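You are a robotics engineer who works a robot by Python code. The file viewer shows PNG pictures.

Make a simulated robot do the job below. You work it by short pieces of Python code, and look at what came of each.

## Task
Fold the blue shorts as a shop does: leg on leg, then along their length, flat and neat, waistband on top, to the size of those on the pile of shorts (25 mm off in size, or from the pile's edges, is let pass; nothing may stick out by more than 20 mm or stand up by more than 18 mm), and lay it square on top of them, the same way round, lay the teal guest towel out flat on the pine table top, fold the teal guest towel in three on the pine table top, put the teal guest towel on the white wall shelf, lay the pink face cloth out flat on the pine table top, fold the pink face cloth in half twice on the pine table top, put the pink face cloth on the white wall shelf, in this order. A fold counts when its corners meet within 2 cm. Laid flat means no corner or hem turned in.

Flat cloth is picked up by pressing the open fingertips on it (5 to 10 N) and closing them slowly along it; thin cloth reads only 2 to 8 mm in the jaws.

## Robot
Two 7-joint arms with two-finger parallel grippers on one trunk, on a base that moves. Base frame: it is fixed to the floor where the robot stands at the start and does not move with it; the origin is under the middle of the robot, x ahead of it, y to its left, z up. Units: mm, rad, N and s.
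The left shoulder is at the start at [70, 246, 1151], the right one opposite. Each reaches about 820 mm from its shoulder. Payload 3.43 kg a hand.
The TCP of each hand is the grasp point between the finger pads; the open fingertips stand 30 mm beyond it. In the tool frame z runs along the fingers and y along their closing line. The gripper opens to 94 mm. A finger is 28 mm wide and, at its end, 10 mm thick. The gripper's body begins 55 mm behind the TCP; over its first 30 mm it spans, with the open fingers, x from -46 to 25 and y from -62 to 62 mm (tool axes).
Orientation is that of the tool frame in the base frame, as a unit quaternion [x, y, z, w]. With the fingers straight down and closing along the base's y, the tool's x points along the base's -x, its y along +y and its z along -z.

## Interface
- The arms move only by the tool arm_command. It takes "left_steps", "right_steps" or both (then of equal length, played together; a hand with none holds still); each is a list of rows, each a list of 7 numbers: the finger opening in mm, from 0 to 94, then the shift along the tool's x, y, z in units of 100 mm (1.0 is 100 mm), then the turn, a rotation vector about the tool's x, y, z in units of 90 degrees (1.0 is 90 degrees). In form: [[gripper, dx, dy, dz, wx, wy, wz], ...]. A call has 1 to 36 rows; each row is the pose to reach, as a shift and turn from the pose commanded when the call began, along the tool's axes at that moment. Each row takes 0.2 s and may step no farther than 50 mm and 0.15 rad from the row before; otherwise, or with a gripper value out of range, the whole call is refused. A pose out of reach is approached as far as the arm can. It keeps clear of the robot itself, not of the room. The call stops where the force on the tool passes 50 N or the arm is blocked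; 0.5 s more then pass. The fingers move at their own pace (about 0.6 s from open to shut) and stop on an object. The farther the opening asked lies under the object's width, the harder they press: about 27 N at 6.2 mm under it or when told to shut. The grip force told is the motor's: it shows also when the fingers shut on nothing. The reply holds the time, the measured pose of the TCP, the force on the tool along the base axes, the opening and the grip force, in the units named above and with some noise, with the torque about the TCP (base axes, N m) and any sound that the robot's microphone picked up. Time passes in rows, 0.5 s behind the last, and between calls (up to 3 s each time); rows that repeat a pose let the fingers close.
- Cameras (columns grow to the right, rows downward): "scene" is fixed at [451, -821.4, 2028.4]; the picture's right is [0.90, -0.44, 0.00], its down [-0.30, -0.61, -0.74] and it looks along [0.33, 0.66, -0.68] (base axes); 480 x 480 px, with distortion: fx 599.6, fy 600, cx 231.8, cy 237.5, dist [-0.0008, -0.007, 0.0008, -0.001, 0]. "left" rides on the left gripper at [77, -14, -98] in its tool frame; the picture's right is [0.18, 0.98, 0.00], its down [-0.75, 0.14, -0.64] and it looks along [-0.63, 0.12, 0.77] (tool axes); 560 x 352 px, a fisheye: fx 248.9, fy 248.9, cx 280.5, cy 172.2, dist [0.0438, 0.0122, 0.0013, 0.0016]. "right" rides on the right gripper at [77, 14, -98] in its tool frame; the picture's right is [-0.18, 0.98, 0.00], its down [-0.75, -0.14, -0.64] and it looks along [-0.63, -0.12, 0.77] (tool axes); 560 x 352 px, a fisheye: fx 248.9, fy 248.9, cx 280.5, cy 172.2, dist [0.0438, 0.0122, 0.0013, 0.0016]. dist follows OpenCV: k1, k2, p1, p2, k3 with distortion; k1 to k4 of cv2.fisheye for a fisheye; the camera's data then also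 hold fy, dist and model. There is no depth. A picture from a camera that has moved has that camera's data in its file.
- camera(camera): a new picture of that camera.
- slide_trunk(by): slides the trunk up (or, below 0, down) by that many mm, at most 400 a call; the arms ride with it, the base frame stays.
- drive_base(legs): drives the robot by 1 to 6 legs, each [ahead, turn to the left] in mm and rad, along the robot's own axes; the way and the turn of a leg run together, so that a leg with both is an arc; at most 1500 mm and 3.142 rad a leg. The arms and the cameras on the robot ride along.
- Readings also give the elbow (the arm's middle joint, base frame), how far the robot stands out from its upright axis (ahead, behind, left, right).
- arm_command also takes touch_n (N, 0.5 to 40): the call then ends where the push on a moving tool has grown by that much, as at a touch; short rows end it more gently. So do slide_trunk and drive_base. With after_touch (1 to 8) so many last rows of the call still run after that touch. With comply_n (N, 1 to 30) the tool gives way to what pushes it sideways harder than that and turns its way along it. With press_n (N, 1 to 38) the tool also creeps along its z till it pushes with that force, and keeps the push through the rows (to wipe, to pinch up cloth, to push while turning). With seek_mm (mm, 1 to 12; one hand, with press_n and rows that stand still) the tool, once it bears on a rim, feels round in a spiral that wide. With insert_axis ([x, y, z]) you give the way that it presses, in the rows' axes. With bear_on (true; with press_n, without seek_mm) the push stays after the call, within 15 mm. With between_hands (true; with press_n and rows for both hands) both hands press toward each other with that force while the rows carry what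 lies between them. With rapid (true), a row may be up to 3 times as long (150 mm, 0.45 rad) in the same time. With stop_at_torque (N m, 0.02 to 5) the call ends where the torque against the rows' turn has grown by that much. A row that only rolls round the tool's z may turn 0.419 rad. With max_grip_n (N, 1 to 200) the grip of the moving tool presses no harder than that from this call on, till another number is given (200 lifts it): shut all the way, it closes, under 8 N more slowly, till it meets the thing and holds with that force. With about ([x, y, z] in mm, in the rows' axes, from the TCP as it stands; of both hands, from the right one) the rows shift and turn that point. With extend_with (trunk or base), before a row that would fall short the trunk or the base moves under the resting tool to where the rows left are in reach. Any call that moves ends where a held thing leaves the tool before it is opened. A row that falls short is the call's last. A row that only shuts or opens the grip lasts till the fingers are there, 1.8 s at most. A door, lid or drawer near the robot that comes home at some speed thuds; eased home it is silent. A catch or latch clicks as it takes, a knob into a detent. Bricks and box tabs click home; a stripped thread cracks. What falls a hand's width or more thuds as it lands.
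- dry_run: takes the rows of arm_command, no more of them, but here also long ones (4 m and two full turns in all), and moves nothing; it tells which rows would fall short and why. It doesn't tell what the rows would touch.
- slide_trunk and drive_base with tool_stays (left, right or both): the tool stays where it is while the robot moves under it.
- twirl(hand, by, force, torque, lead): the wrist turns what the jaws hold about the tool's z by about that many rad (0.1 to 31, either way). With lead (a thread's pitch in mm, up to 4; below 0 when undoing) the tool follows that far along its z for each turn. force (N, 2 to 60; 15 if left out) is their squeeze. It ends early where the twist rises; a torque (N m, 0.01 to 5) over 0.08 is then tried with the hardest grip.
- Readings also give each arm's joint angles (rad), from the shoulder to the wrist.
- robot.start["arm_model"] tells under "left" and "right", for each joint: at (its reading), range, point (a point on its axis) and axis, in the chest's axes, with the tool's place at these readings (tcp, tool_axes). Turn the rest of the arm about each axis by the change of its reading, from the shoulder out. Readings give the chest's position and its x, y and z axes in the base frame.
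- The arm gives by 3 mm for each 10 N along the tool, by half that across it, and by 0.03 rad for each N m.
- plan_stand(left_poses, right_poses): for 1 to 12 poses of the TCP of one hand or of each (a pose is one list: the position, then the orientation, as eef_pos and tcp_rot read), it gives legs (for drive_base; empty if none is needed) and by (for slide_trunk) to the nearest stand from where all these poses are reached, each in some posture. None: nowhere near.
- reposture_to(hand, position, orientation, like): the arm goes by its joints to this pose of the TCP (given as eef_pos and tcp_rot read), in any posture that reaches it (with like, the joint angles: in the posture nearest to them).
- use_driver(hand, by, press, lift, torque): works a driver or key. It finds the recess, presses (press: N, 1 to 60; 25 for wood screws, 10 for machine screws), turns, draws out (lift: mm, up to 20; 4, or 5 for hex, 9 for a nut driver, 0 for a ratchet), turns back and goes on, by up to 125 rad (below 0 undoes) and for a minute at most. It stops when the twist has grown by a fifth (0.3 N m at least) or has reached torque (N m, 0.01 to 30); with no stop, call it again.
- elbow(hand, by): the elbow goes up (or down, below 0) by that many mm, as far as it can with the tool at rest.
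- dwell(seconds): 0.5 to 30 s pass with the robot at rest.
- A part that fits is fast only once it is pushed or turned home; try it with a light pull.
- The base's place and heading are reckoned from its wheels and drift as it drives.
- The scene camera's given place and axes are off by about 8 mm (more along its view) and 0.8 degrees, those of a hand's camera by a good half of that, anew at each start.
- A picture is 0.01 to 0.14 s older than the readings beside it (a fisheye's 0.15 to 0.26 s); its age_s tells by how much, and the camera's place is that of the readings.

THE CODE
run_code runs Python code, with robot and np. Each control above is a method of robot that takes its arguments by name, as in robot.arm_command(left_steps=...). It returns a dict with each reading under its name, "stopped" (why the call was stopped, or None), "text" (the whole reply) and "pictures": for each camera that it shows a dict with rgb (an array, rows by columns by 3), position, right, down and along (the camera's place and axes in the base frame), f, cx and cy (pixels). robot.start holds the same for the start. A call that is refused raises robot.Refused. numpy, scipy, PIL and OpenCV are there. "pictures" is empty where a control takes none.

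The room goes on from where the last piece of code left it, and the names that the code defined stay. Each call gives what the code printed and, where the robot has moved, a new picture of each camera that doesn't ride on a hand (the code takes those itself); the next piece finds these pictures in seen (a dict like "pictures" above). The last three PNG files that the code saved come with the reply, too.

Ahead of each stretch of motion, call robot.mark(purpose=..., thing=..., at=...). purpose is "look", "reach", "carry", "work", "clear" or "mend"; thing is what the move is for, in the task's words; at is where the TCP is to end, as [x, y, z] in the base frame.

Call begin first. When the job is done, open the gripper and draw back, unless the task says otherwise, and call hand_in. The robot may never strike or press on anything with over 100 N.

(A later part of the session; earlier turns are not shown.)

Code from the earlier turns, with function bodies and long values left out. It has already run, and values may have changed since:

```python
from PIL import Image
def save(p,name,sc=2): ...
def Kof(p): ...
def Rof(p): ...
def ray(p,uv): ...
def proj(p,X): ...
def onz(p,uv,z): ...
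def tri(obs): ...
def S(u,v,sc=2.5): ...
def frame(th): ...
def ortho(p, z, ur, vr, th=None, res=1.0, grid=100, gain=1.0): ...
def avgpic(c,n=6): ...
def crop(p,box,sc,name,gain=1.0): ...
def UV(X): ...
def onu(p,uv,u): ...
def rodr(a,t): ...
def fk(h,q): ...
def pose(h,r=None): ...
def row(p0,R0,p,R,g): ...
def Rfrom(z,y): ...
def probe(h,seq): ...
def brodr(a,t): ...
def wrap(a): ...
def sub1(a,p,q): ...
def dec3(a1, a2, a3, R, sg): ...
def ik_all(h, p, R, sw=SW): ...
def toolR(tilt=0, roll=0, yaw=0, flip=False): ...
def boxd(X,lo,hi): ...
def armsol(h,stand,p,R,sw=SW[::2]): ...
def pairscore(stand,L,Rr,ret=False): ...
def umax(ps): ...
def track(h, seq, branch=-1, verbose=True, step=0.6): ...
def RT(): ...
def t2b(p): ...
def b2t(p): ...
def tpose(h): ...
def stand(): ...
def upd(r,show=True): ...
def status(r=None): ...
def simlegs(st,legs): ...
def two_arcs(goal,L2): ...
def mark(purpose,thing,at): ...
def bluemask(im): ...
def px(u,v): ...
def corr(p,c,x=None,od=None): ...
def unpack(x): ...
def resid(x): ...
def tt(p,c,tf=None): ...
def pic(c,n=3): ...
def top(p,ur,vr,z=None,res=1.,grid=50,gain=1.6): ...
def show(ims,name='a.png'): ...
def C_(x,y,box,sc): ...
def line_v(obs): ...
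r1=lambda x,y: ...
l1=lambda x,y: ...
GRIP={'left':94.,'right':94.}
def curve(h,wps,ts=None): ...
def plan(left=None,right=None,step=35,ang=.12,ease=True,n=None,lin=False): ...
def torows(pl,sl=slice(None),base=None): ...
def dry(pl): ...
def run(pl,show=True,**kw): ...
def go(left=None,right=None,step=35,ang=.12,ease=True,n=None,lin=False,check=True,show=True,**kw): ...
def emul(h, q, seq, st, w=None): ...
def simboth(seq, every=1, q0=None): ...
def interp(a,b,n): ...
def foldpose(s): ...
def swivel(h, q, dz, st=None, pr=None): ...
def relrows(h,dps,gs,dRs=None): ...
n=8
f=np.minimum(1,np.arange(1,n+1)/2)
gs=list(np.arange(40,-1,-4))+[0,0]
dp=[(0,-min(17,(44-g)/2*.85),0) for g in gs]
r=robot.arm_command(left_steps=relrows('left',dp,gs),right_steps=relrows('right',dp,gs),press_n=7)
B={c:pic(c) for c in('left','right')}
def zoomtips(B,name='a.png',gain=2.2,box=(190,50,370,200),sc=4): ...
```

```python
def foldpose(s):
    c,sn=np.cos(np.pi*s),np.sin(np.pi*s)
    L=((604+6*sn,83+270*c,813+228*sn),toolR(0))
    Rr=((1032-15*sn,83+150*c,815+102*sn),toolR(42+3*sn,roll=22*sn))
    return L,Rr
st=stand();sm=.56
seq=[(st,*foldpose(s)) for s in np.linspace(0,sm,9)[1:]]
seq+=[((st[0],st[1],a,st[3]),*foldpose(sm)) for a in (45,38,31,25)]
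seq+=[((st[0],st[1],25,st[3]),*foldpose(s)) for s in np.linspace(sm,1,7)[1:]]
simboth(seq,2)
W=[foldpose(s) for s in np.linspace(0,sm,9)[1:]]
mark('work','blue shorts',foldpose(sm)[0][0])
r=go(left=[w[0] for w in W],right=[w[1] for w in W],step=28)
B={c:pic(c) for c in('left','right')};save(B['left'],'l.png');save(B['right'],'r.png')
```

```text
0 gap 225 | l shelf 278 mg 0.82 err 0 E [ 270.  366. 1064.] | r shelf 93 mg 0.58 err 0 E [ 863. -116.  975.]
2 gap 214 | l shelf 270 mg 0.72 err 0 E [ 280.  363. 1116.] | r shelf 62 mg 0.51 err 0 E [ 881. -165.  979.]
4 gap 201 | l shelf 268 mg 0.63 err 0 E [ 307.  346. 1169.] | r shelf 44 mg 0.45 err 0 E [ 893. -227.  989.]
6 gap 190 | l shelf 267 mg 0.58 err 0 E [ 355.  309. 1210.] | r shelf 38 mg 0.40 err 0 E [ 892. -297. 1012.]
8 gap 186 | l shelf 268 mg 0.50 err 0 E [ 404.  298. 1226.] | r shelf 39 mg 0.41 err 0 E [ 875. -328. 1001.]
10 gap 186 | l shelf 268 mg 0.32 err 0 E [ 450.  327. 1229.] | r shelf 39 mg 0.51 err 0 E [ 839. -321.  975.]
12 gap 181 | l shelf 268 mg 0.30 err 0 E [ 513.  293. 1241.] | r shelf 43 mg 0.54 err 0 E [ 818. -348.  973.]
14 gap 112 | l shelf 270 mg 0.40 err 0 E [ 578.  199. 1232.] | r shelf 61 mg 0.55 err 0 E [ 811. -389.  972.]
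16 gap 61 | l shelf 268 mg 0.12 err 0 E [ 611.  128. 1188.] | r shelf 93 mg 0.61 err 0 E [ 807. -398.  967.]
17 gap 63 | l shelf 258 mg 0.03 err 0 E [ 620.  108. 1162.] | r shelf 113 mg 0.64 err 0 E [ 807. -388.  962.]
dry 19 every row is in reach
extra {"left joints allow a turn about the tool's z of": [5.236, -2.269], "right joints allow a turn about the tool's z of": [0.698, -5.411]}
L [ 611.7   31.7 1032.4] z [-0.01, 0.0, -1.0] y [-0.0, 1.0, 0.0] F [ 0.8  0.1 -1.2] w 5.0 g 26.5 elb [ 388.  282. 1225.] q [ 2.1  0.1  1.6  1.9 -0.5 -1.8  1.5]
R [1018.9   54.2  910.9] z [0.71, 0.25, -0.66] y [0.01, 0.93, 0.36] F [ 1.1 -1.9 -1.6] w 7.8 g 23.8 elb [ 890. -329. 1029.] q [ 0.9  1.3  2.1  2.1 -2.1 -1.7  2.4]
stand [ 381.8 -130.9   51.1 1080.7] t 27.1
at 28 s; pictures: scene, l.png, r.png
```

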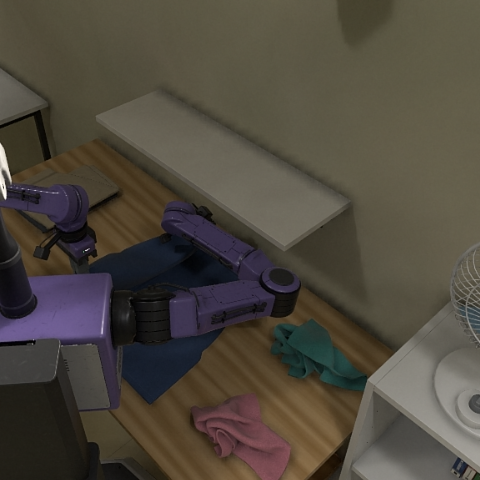

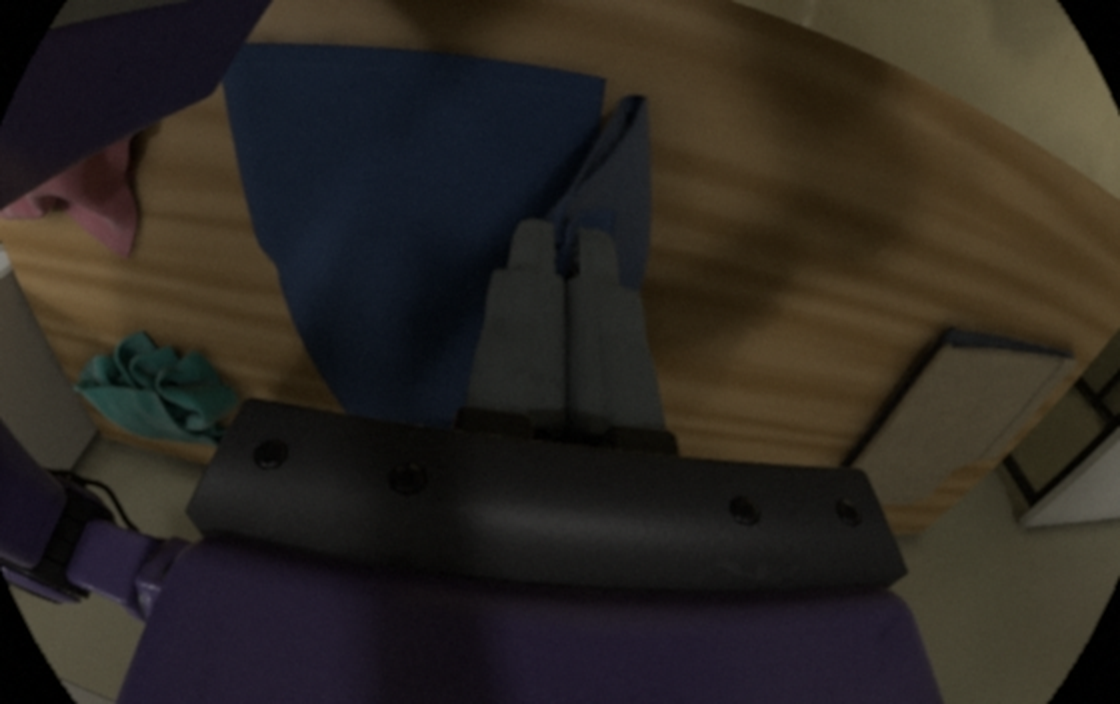

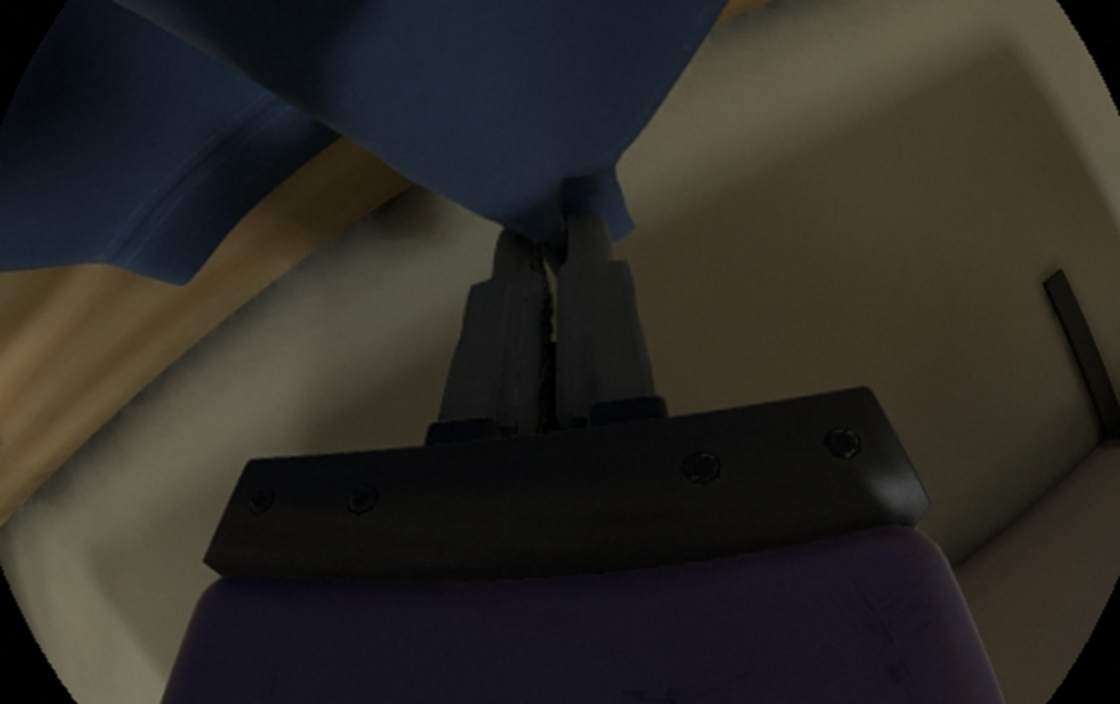

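```python
upd(robot.drive_base(legs=[[0,-0.46]],tool_stays='both'))
B={c:pic(c) for c in('left','right')};save(B['left'],'l.png')
show([top(B['left'],(480,1150),(-650,850),z=780)])
```

```text
L [ 611.    32.8 1032. ] z [-0.0, 0.0, -1.0] y [-0.0, 1.0, 0.0] F [ 1.  -0.1 -1.1] w 5.0 g 26.8 elb [ 471.  337. 1231.] q [ 2.2  0.6  1.5  2.3 -0.4 -1.8  1.8]
R [1019.    56.6  911.4] z [0.71, 0.25, -0.66] y [0.0, 0.93, 0.36] F [ 0.2 -3.  -1.8] w 7.8 g 23.3 elb [ 824. -316.  977.] q [ 1.1  0.5  2.   1.6 -2.2 -1.7  2.1]
stand [ 382.2 -130.4   24.6 1081. ] t 32.7
at 33 s; pictures: scene, l.png, a.png
```

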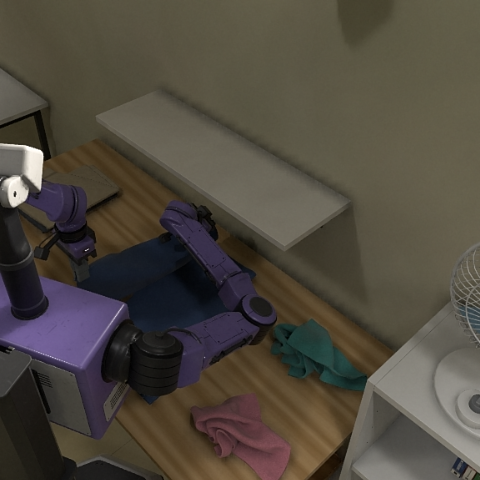

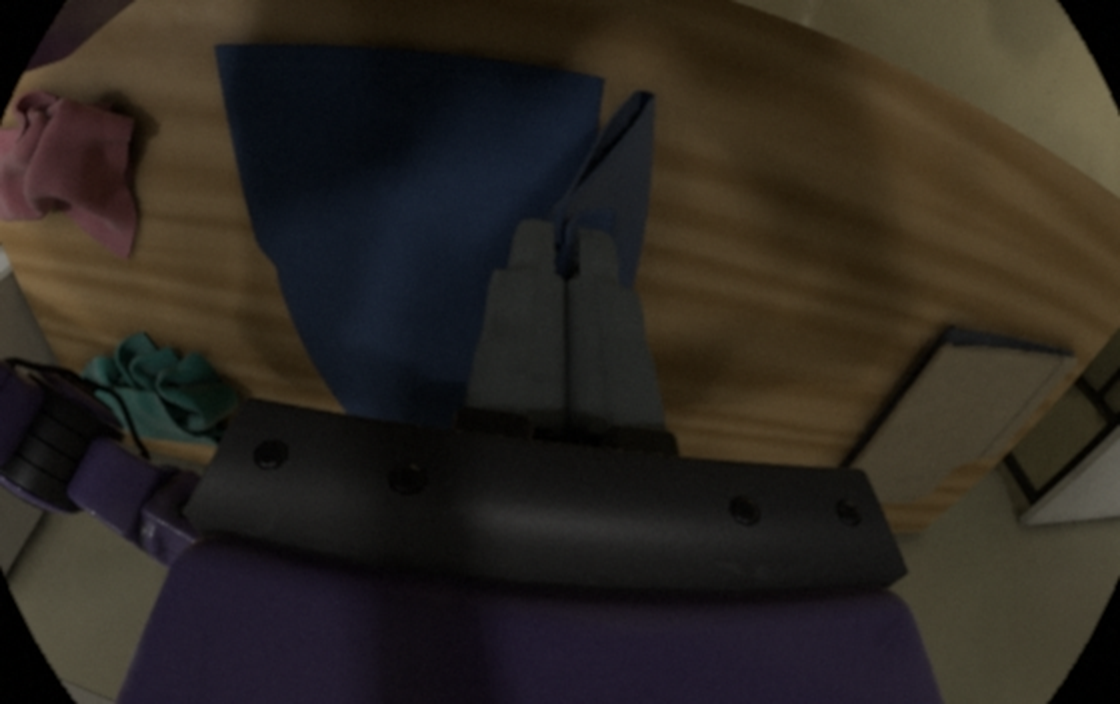

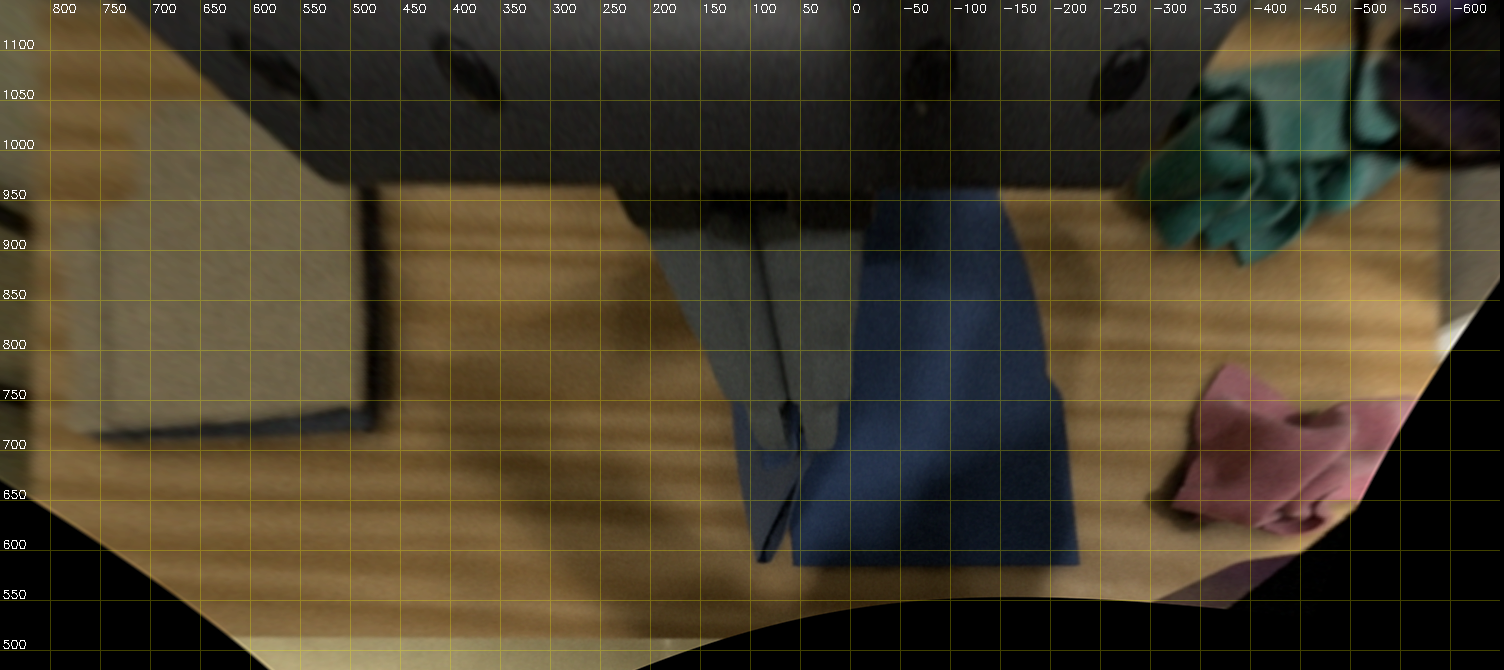

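```python
Lw=[((608,-40,1000),toolR(0,roll=3)),((606,-110,935),toolR(0,roll=6)),((604,-160,868),toolR(0,roll=9)),((603,-178,826),toolR(0,roll=10))]
Rw=[((1020,10,903),toolR(45,roll=25)),((1024,-28,880),toolR(44,roll=28)),((1029,-55,848),toolR(43,roll=30)),((1031,-64,826),toolR(42,roll=30))]
st=stand();simboth([(st,a,b) for a,b in zip(Lw,Rw)])
mark('work','blue shorts',Lw[-1][0])
r=go(left=Lw,right=Rw,step=24)
B={c:pic(c) for c in('left','right')};save(B['left'],'l.png');save(B['right'],'r.png')
show([top(B['left'],(520,900),(-300,150),z=784,res=.6),top(B['right'],(900,1150),(-250,200),z=784,res=.6)])
```

```text
0 gap 181 | l shelf 269 mg 0.30 err 0 E [ 529.  271. 1248.] | r shelf 51 mg 0.55 err 0 E [ 814. -371.  972.]
1 gap 110 | l shelf 271 mg 0.36 err 0 E [ 581.  186. 1236.] | r shelf 72 mg 0.54 err 0 E [ 802. -414.  970.]
2 gap 52 | l shelf 272 mg 0.08 err 0 E [ 606.  111. 1205.] | r shelf 102 mg 0.51 err 0 E [ 789. -442.  967.]
3 gap 47 | l shelf 267 mg -0.05 err 0 E [ 613.   80. 1181.] | r shelf 121 mg 0.48 err 0 E [ 785. -448.  964.]
dry 16 left hand would fall short: row 6, 7, 8, 9, 10, 11, 12, 13, 14, 15, 16 (row 6: the arm would meet the robot's body; short by 19.0 mm and 0.017 rad; the last pose is in reach with the trunk moved by 150.0 mm; with extend_with the robot looks for a place from which the rows are in reach)
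Traceback (most recent call last):
  File "code27", line 6, in <module>
    r=go(left=Lw,right=Rw,step=24)
  File "code17", line 48, in go
    if check and not dry(pl): raise RuntimeError('not in reach')
                              ^^^^^^^^^^^^^^^^^^^^^^^^^^^^^^^^^^
RuntimeError: not in reach
at 33 s; pictures: scene
```

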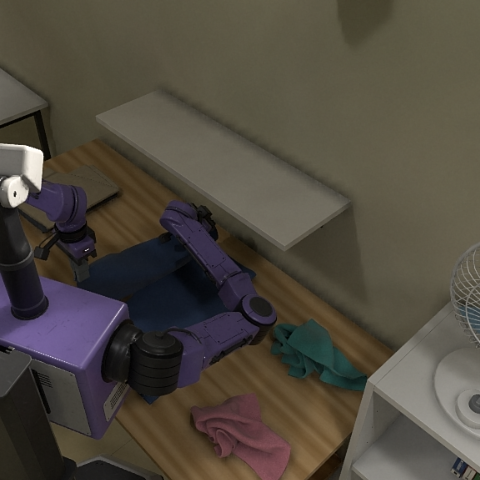

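```python
for tl in (-10,-18,-26):
  for ro in (0,8):
    Lw=[((612,-40,1000),toolR(tl,roll=ro*.3)),((610,-110,935),toolR(tl,roll=ro*.6)),((608,-160,868),toolR(tl,roll=ro*.9)),((607,-175,826),toolR(tl,roll=ro))]
    print(tl,ro,end=' ');dry(plan(Lw,Rw,step=24))
```

```text
-10 0 dry 16 left hand would fall short: row 9, 10, 11, 12, 13, 14, 15, 16 (row 9: the arm would meet the robot's body; short by 10.0 mm and 0.0 rad; the last pose is in reach with the trunk moved by 100.0 mm; with extend_with the robot looks for a place from which the rows are in reach)
-10 8 dry 16 left hand would fall short: row 9, 10, 11, 12, 13, 14, 15, 16 (row 9: the arm would meet the robot's body; short by 23.0 mm and 0.017 rad; the last pose is in reach with the trunk moved by 100.0 mm; with extend_with the robot looks for a place from which the rows are in reach)
-18 0 dry 16 left hand would fall short: row 12, 13, 14, 15, 16 (row 12: the arm would meet the robot's body; short by 22.0 mm and 0.0 rad; the last pose is in reach with the trunk moved by 100.0 mm; with extend_with the robot looks for a place from which the rows are in reach)
-18 8 dry 16 left hand would fall short: row 11, 12, 13, 14, 15, 16 (row 11: the arm would meet the robot's body; short by 19.0 mm and 0.017 rad; the last pose is in reach with the trunk moved by 100.0 mm; with extend_with the robot looks for a place from which the rows are in reach)
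-26 0 dry 16 every row is in reach
-26 8 dry 16 left hand would fall short: row 14, 15, 16 (row 14: the arm would meet the robot's body; short by 19.0 mm and 0.0 rad; the last pose is in reach with the trunk moved by 100.0 mm; with extend_with the robot looks for a place from which the rows are in reach)
at 33 s; pictures: scene
```

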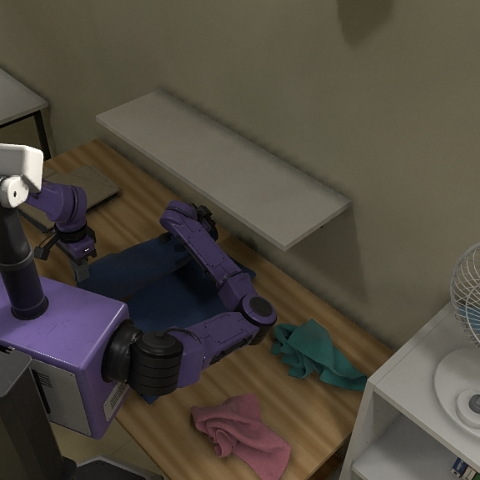

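```python
upd(robot.drive_base(legs=[[-100,0]],tool_stays='both'))
B={c:pic(c) for c in('left',)}
show([top(B['left'],(520,900),(-300,150),z=780,res=.6)])
Lw=[((608,-40,1000),toolR(0,roll=4)),((606,-110,935),toolR(0,roll=8)),((604,-160,868),toolR(0,roll=12)),((603,-179,826),toolR(0,roll=15))]
st=stand();simboth([(st,a,b) for a,b in zip(Lw,Rw)]);dry(plan(Lw,Rw,step=24))
```

```text
L [ 614.7   34.6 1031.4] z [-0.0, 0.0, -1.0] y [-0.0, 1.0, 0.0] F [ 0.8  0.2 -1.4] w 5.0 g 26.9 elb [ 406.  297. 1210.] q [ 2.1  0.6  1.5  2.  -0.5 -1.9  1.6]
R [1022.2   58.6  910.9] z [0.71, 0.25, -0.66] y [0.0, 0.93, 0.36] F [-0.7 -2.3 -1.8] w 7.8 g 23.2 elb [ 736. -289. 1009.] q [ 1.3  0.2  2.   1.1 -2.3 -1.3  1.8]
stand [ 298.5 -175.7   25.  1081.7] t 36.0
0 gap 161 | l shelf 269 mg 0.51 err 0 E [ 453.  243. 1221.] | r shelf 51 mg 0.59 err 0 E [ 742. -349.  993.]
1 gap 146 | l shelf 271 mg 0.44 err 0 E [ 503.  172. 1206.] | r shelf 72 mg 0.58 err 0 E [ 738. -390.  982.]
2 gap 95 | l shelf 279 mg 0.18 err 0 E [ 532.  105. 1176.] | r shelf 101 mg 0.56 err 0 E [ 731. -415.  972.]
3 gap 71 | l shelf 292 mg 0.05 err 0 E [ 540.   69. 1153.] | r shelf 121 mg 0.55 err 0 E [ 728. -420.  967.]
dry 16 every row is in reach
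at 37 s; pictures: scene, a.png
```

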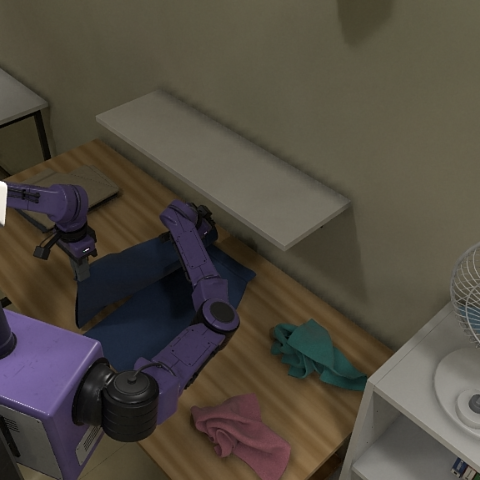

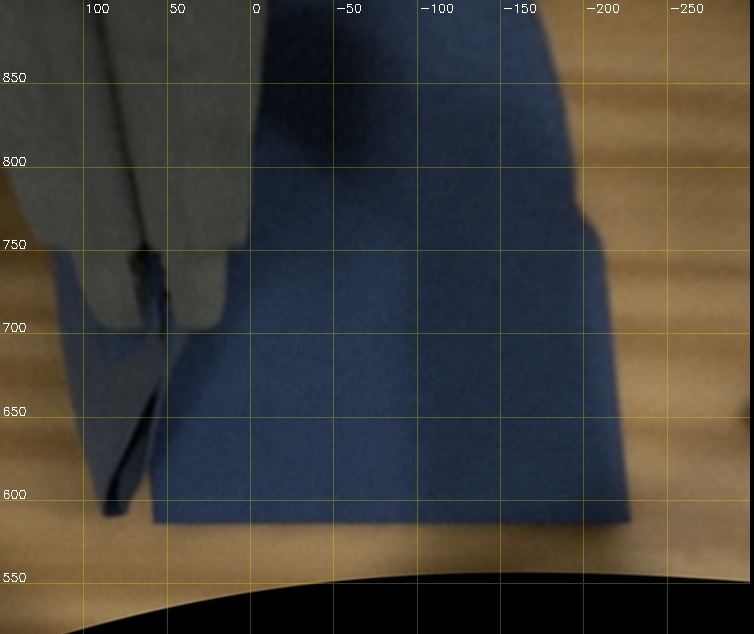

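```python
Lw=[((610,-40,1000),toolR(0,roll=4)),((608,-110,935),toolR(0,roll=8)),((607,-160,868),toolR(0,roll=12)),((606,-178,826),toolR(0,roll=15))]
Rw=[((1023,10,903),toolR(45,roll=25)),((1027,-28,880),toolR(44,roll=28)),((1031,-56,848),toolR(43,roll=30)),((1034,-66,826),toolR(42,roll=30))]
mark('work','blue shorts',Lw[-1][0])
r=go(left=Lw,right=Rw,step=24,check=False)
B={c:pic(c) for c in('left','right')};save(B['left'],'l.png');save(B['right'],'r.png')
show([top(B['left'],(520,900),(-300,150),z=784,res=.6),top(B['right'],(900,1150),(-250,200),z=784,res=.6)])
```

```text
extra {"left joints allow a turn about the tool's z of": [5.585, -0.175], "right joints allow a turn about the tool's z of": [1.396, -6.283]}
L [ 606.2 -178.2  826.1] z [0.0, 0.25, -0.97] y [-0.0, 0.97, 0.25] F [ 1.7 -0.  -0.1] w 4.9 g 27.0 elb [ 539.   70. 1154.] q [ 1.9 -0.4  1.2  1.6 -0.8 -1.6  1.9]
R [1033.2  -66.3  826.5] z [0.67, 0.37, -0.64] y [-0.0, 0.86, 0.5] F [-1.4 -1.8 -1. ] w 7.8 g 23.3 elb [ 727. -421.  968.] q [ 1.   0.7  2.   1.4 -2.3 -1.   1.8]
stand [ 298.6 -175.7   25.  1081.6] t 40.5
at 40 s; pictures: scene, l.png, r.png, a.png
```

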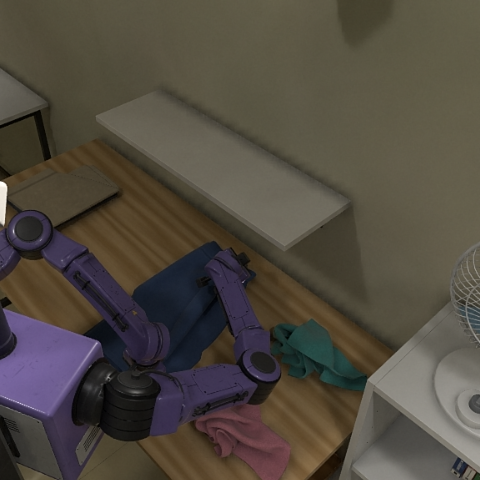

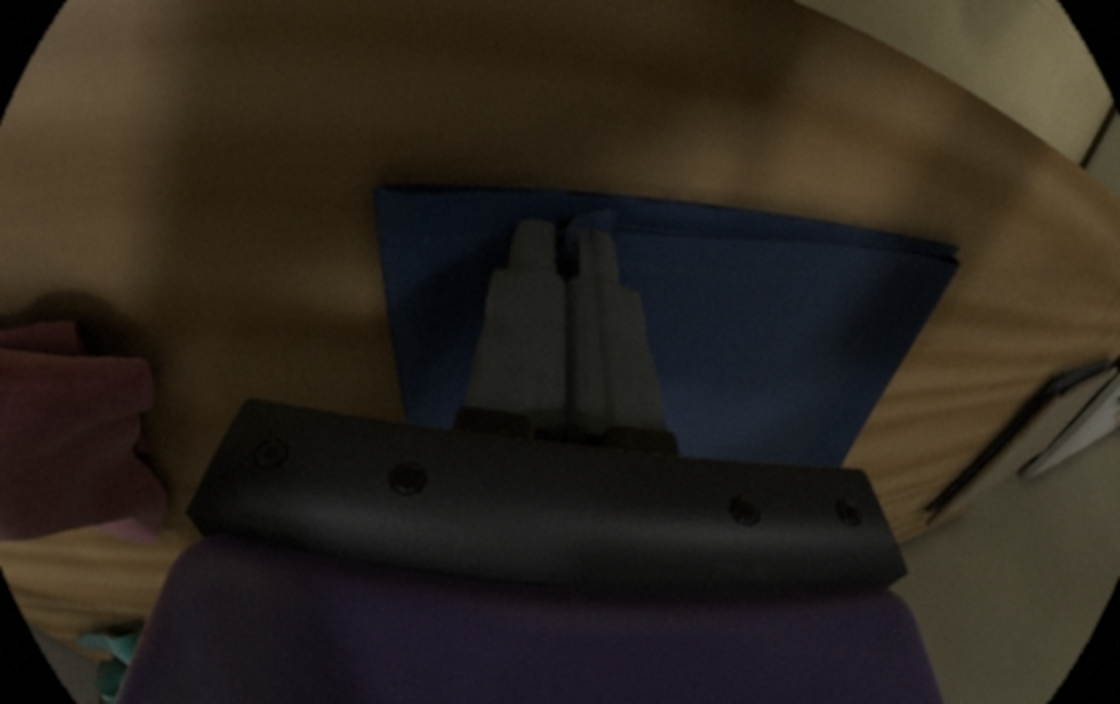

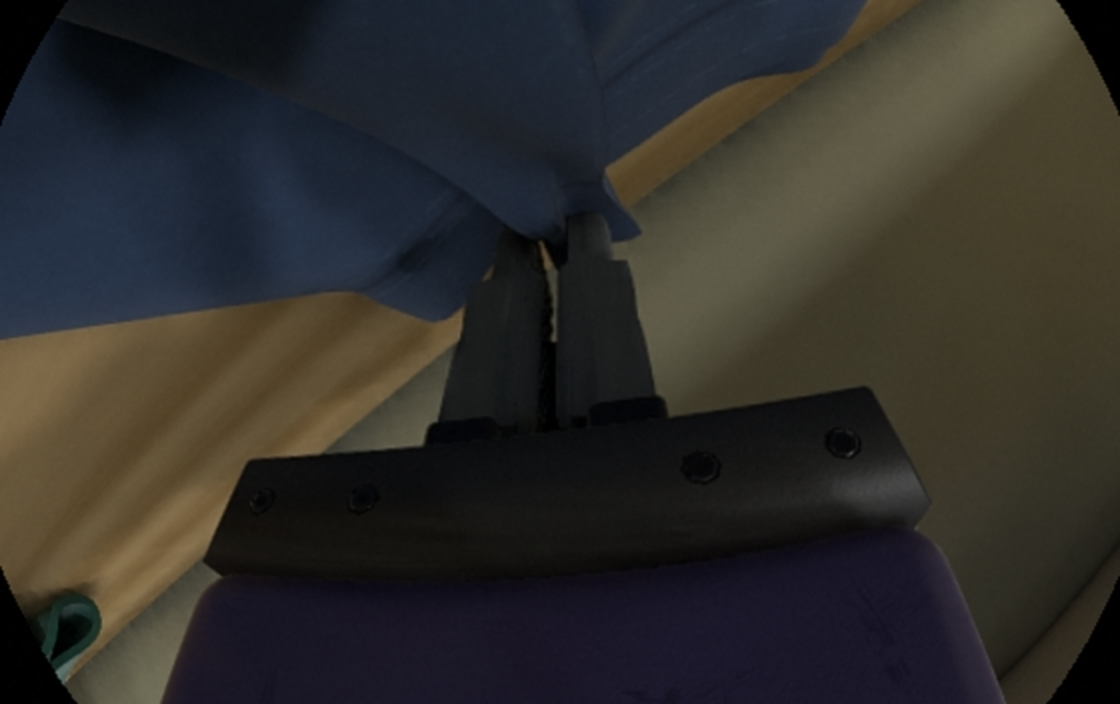

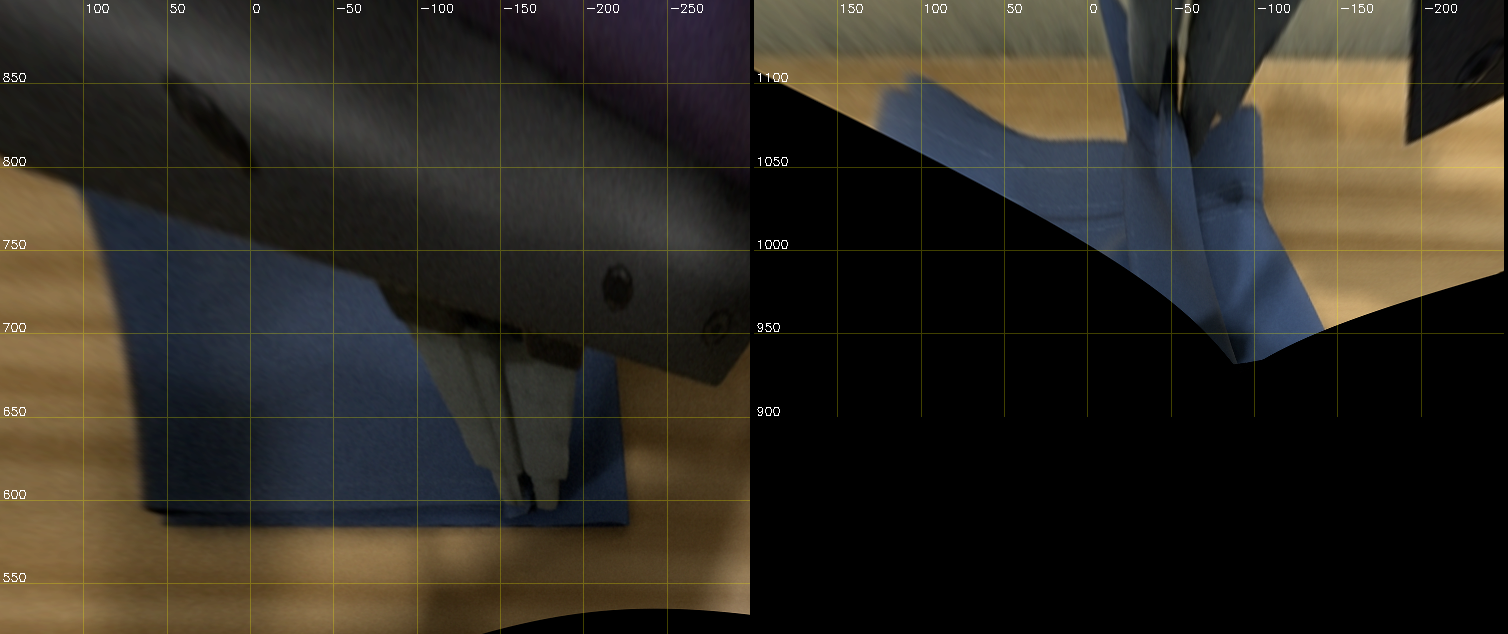

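```python
sp=pic('scene',5);crop(sp,(80,210,290,420),5,'a.png',2.2)
Image.fromarray(np.clip(B['right']['rgb'].astype(float)*2.2,0,255).astype(np.uint8)).resize((1120,704),Image.BICUBIC).save('r.png')
```

```text
at 40 s; pictures: a.png, r.png
```

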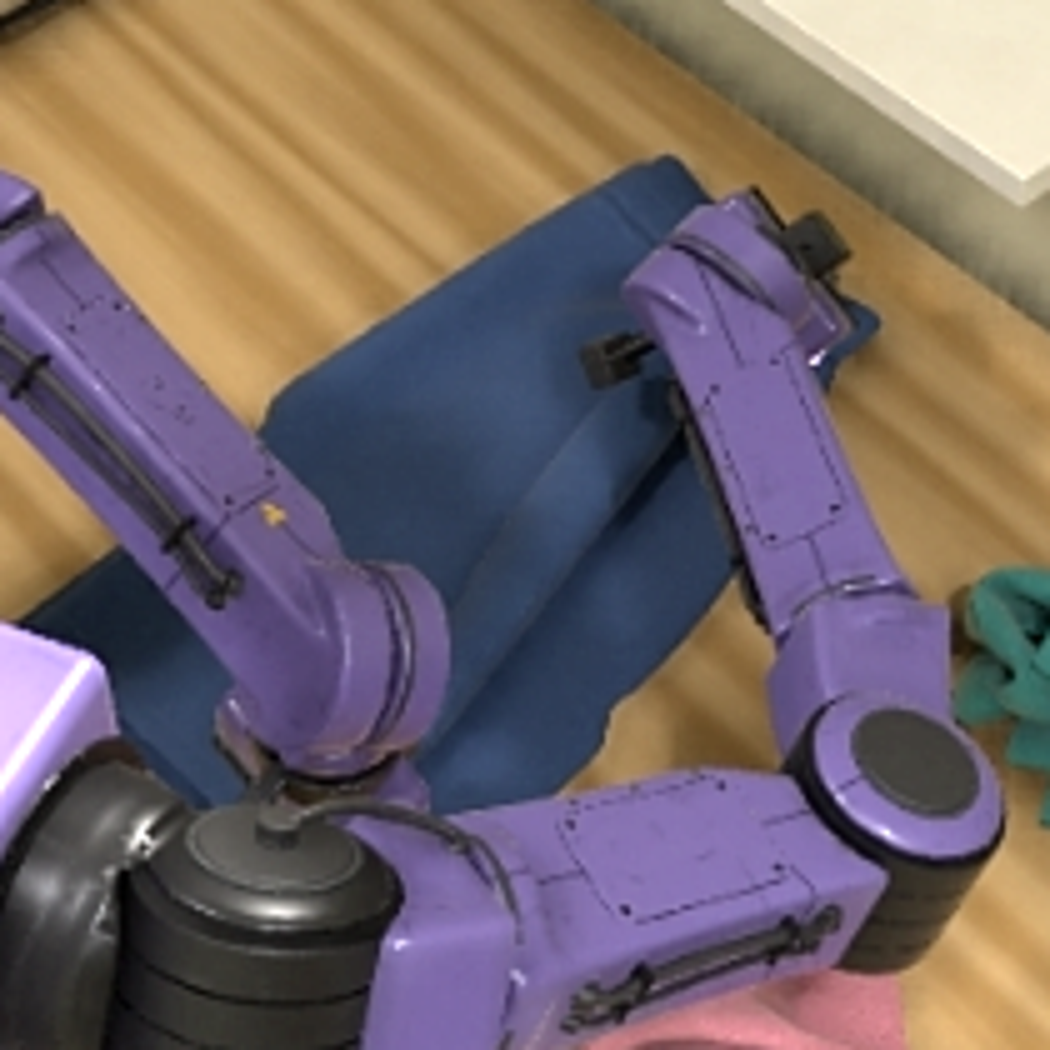

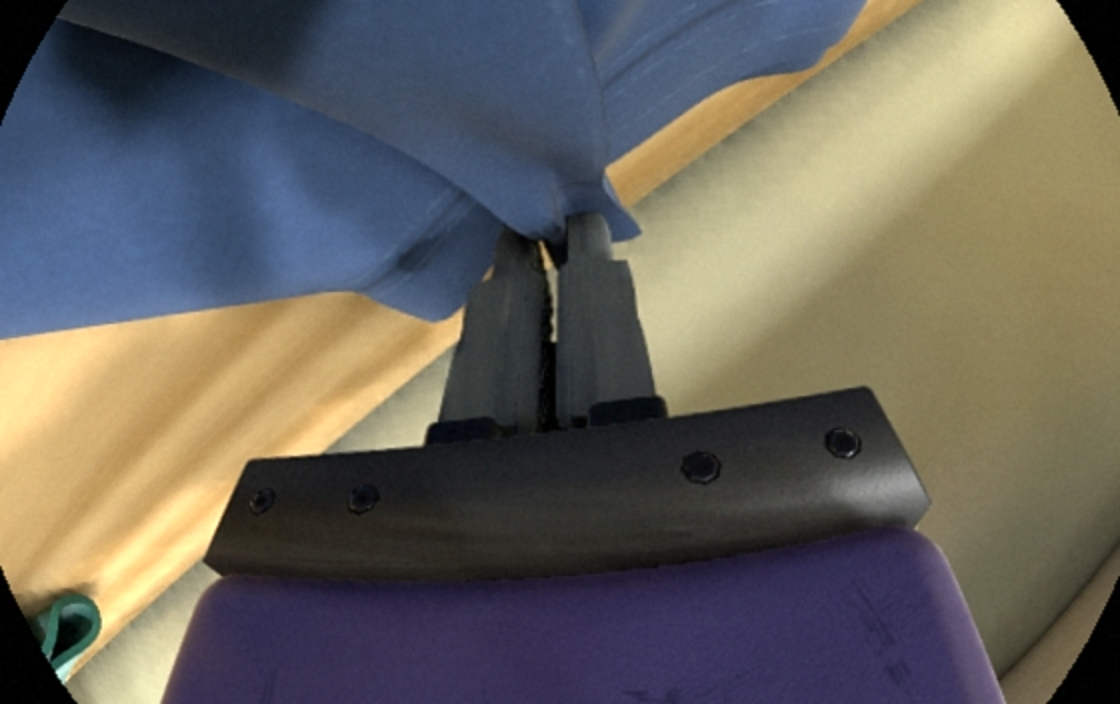

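```python
mark('clear','blue shorts',(606,-184,829))
r=go(left=[((606,-184,829),None,46)],right=[((1034,-72,833),None,46)],n=5,ease=False,check=False)
B={c:pic(c) for c in('left','right')}
def bright(p,name,gain=2.0,sc=2): Image.fromarray(np.clip(p['rgb'].astype(float)*gain,0,255).astype(np.uint8)).resize((int(p['rgb'].shape[1]*sc),int(p['rgb'].shape[0]*sc)),Image.BICUBIC).save(name)
bright(B['left'],'l.png');bright(B['right'],'r.png')
sp=pic('scene',3);crop(sp,(80,210,290,420),4,'a.png',2.2)
```

```text
extra {"left joints allow a turn about the tool's z of": [5.585, 0.0], "right joints allow a turn about the tool's z of": [1.396, -6.283]}
L [ 605.3 -184.2  829. ] z [0.0, 0.25, -0.97] y [-0.0, 0.97, 0.25] F [ 0.4 -0.3 -0.1] w 45.9 g 0.1 elb [ 539.   65. 1155.] q [ 1.9 -0.4  1.2  1.6 -0.8 -1.6  1.9]
R [1034.5  -72.   833. ] z [0.67, 0.37, -0.64] y [-0.0, 0.86, 0.5] F [-0.1 -2.6 -1.3] w 45.9 g 0.0 elb [ 728. -426.  971.] q [ 1.   0.7  2.   1.4 -2.3 -1.   1.8]
stand [ 298.6 -175.7   25.  1081.6] t 41.9
at 42 s; pictures: scene, l.png, r.png, a.png
```

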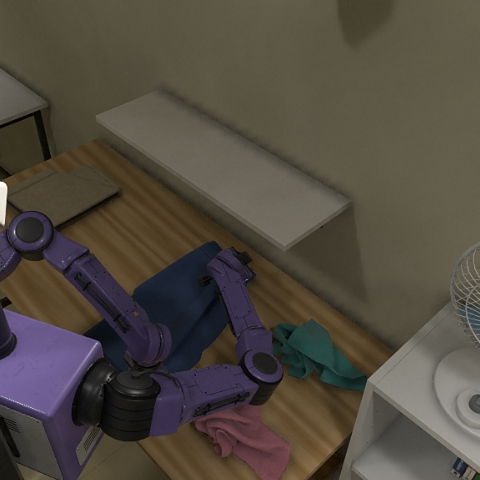

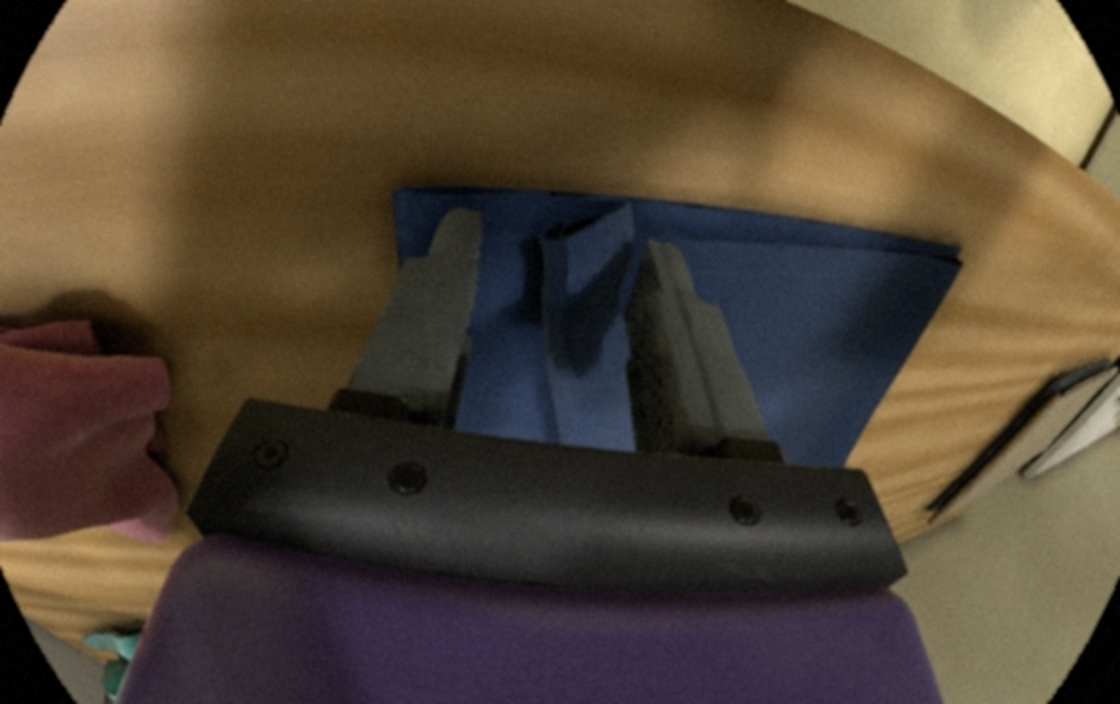

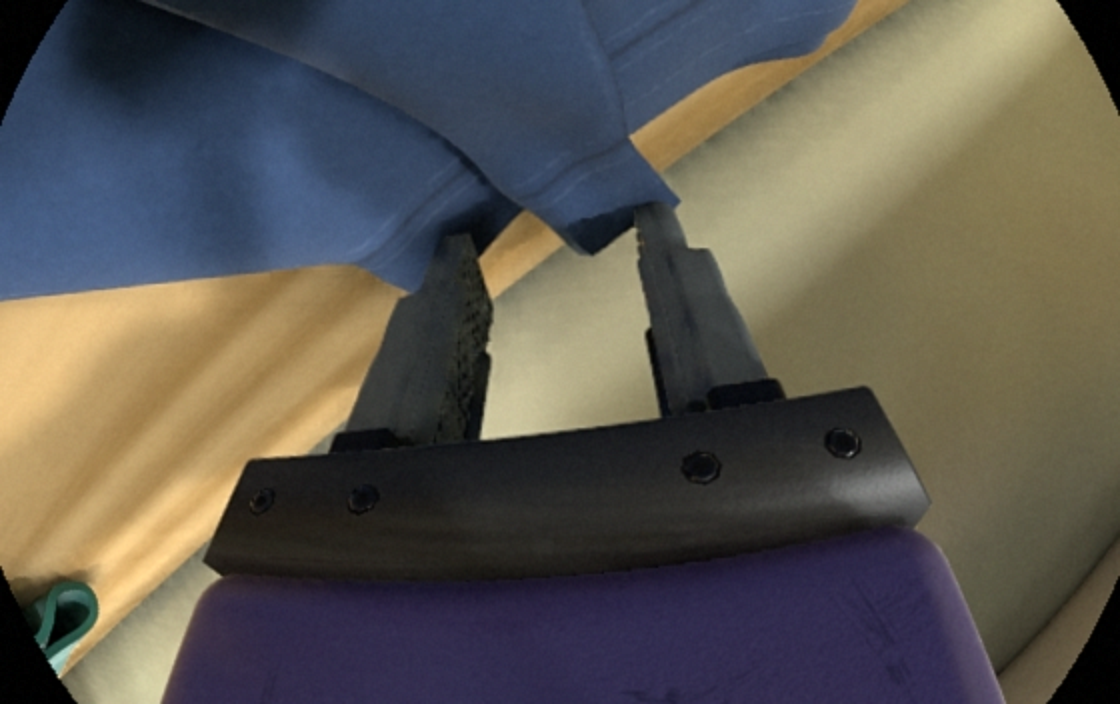

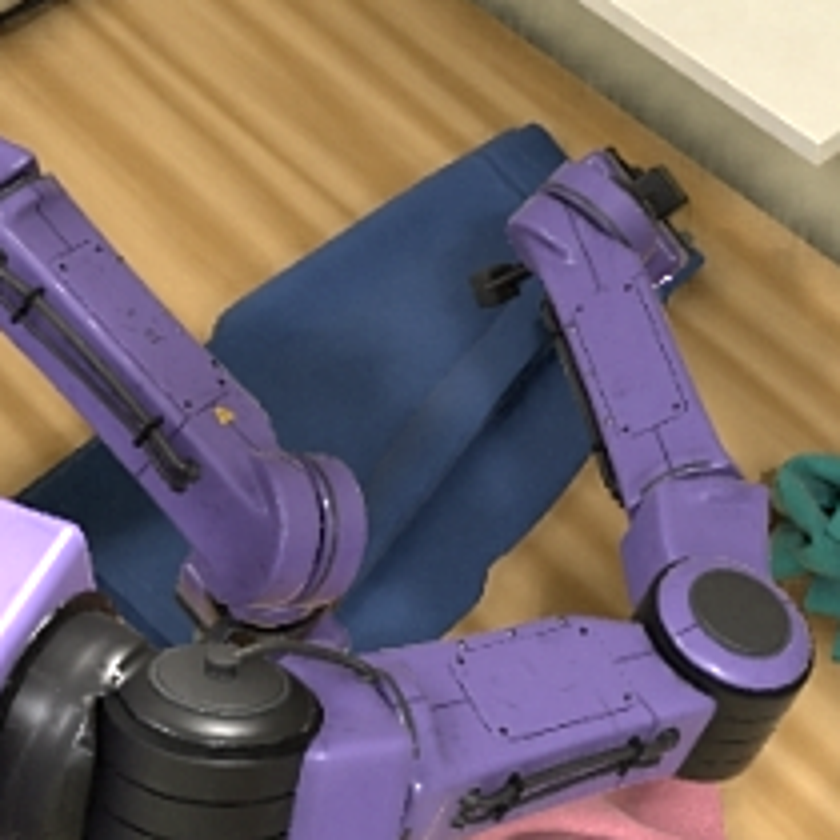

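```python
def fromtip(tip,R,w,side=1,x0=0): return (np.array(tip,float)-R.apply([x0,side*w/2,30]),R,w)
Lw=[fromtip((605,-147,803),toolR(0,roll=5),56),fromtip((605,-149,795),toolR(0,roll=-8),64),fromtip((605,-185,795),toolR(0,roll=-14),64),fromtip((605,-222,799),toolR(0,roll=-16),64),fromtip((608,-238,840),toolR(0,roll=-16),64)]
Rw=[fromtip((1044,-8,820),toolR(42,roll=10),70,1,14),fromtip((1044,-8,798),toolR(42,roll=-6),80,1,14),fromtip((1044,-55,797),toolR(42,roll=-8),80,1,14),fromtip((1044,-100,802),toolR(42,roll=-8),80,1,14),fromtip((1030,-120,845),toolR(42,roll=-8),80,1,14)]
simboth([(stand(),a[:2],b[:2]) for a,b in zip(Lw,Rw)])
mark('mend','blue shorts',Lw[-1][0])
r=go(left=Lw,right=Rw,step=14,ang=.08)
B={c:pic(c) for c in('left','right')}
bright(B['left'],'l.png');bright(B['right'],'r.png')
sp=pic('scene',3);crop(sp,(80,210,290,420),4,'a.png',2.2)
```

```text
0 gap 77 | l shelf 287 mg 0.19 err 0 E [ 540.  110. 1146.] | r shelf 85 mg 0.67 err 0 E [ 742. -365.  989.]
1 gap 94 | l shelf 287 mg 0.36 err 0 E [ 534.  161. 1121.] | r shelf 95 mg 0.70 err 0 E [ 739. -320.  995.]
2 gap 106 | l shelf 288 mg 0.33 err 0 E [ 538.  153. 1107.] | r shelf 95 mg 0.72 err 0 E [ 743. -363.  993.]
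3 gap 97 | l shelf 287 mg 0.24 err 0 E [ 544.  127. 1102.] | r shelf 90 mg 0.72 err 0 E [ 741. -407.  995.]
4 gap 86 | l shelf 274 mg 0.20 err 0 E [ 544.  116. 1122.] | r shelf 51 mg 0.67 err 0 E [ 740. -434. 1008.]
dry 22 every row is in reach
extra {"left joints allow a turn about the tool's z of": [5.061, -1.396], "right joints allow a turn about the tool's z of": [1.396, -4.712]}
L [ 608.3 -260.7  877.1] z [0.0, -0.27, -0.96] y [0.0, 0.96, -0.27] F [-0.1  0.7  0.1] w 64.0 g 0.2 elb [ 545.  115. 1120.] q [ 1.7 -0.2  1.4  1.7 -1.  -1.3  1.8]
R [1020.4 -154.8  881.9] z [0.67, -0.11, -0.74] y [0.01, 0.99, -0.14] F [ 0.3 -2.5 -1.9] w 80.8 g 0.0 elb [ 739. -432. 1010.] q [ 1.2  0.7  1.9  1.5 -2.  -1.8  1.7]
stand [ 298.6 -175.7   25.  1082.1] t 46.8
at 47 s; pictures: scene, l.png, r.png, a.png
```

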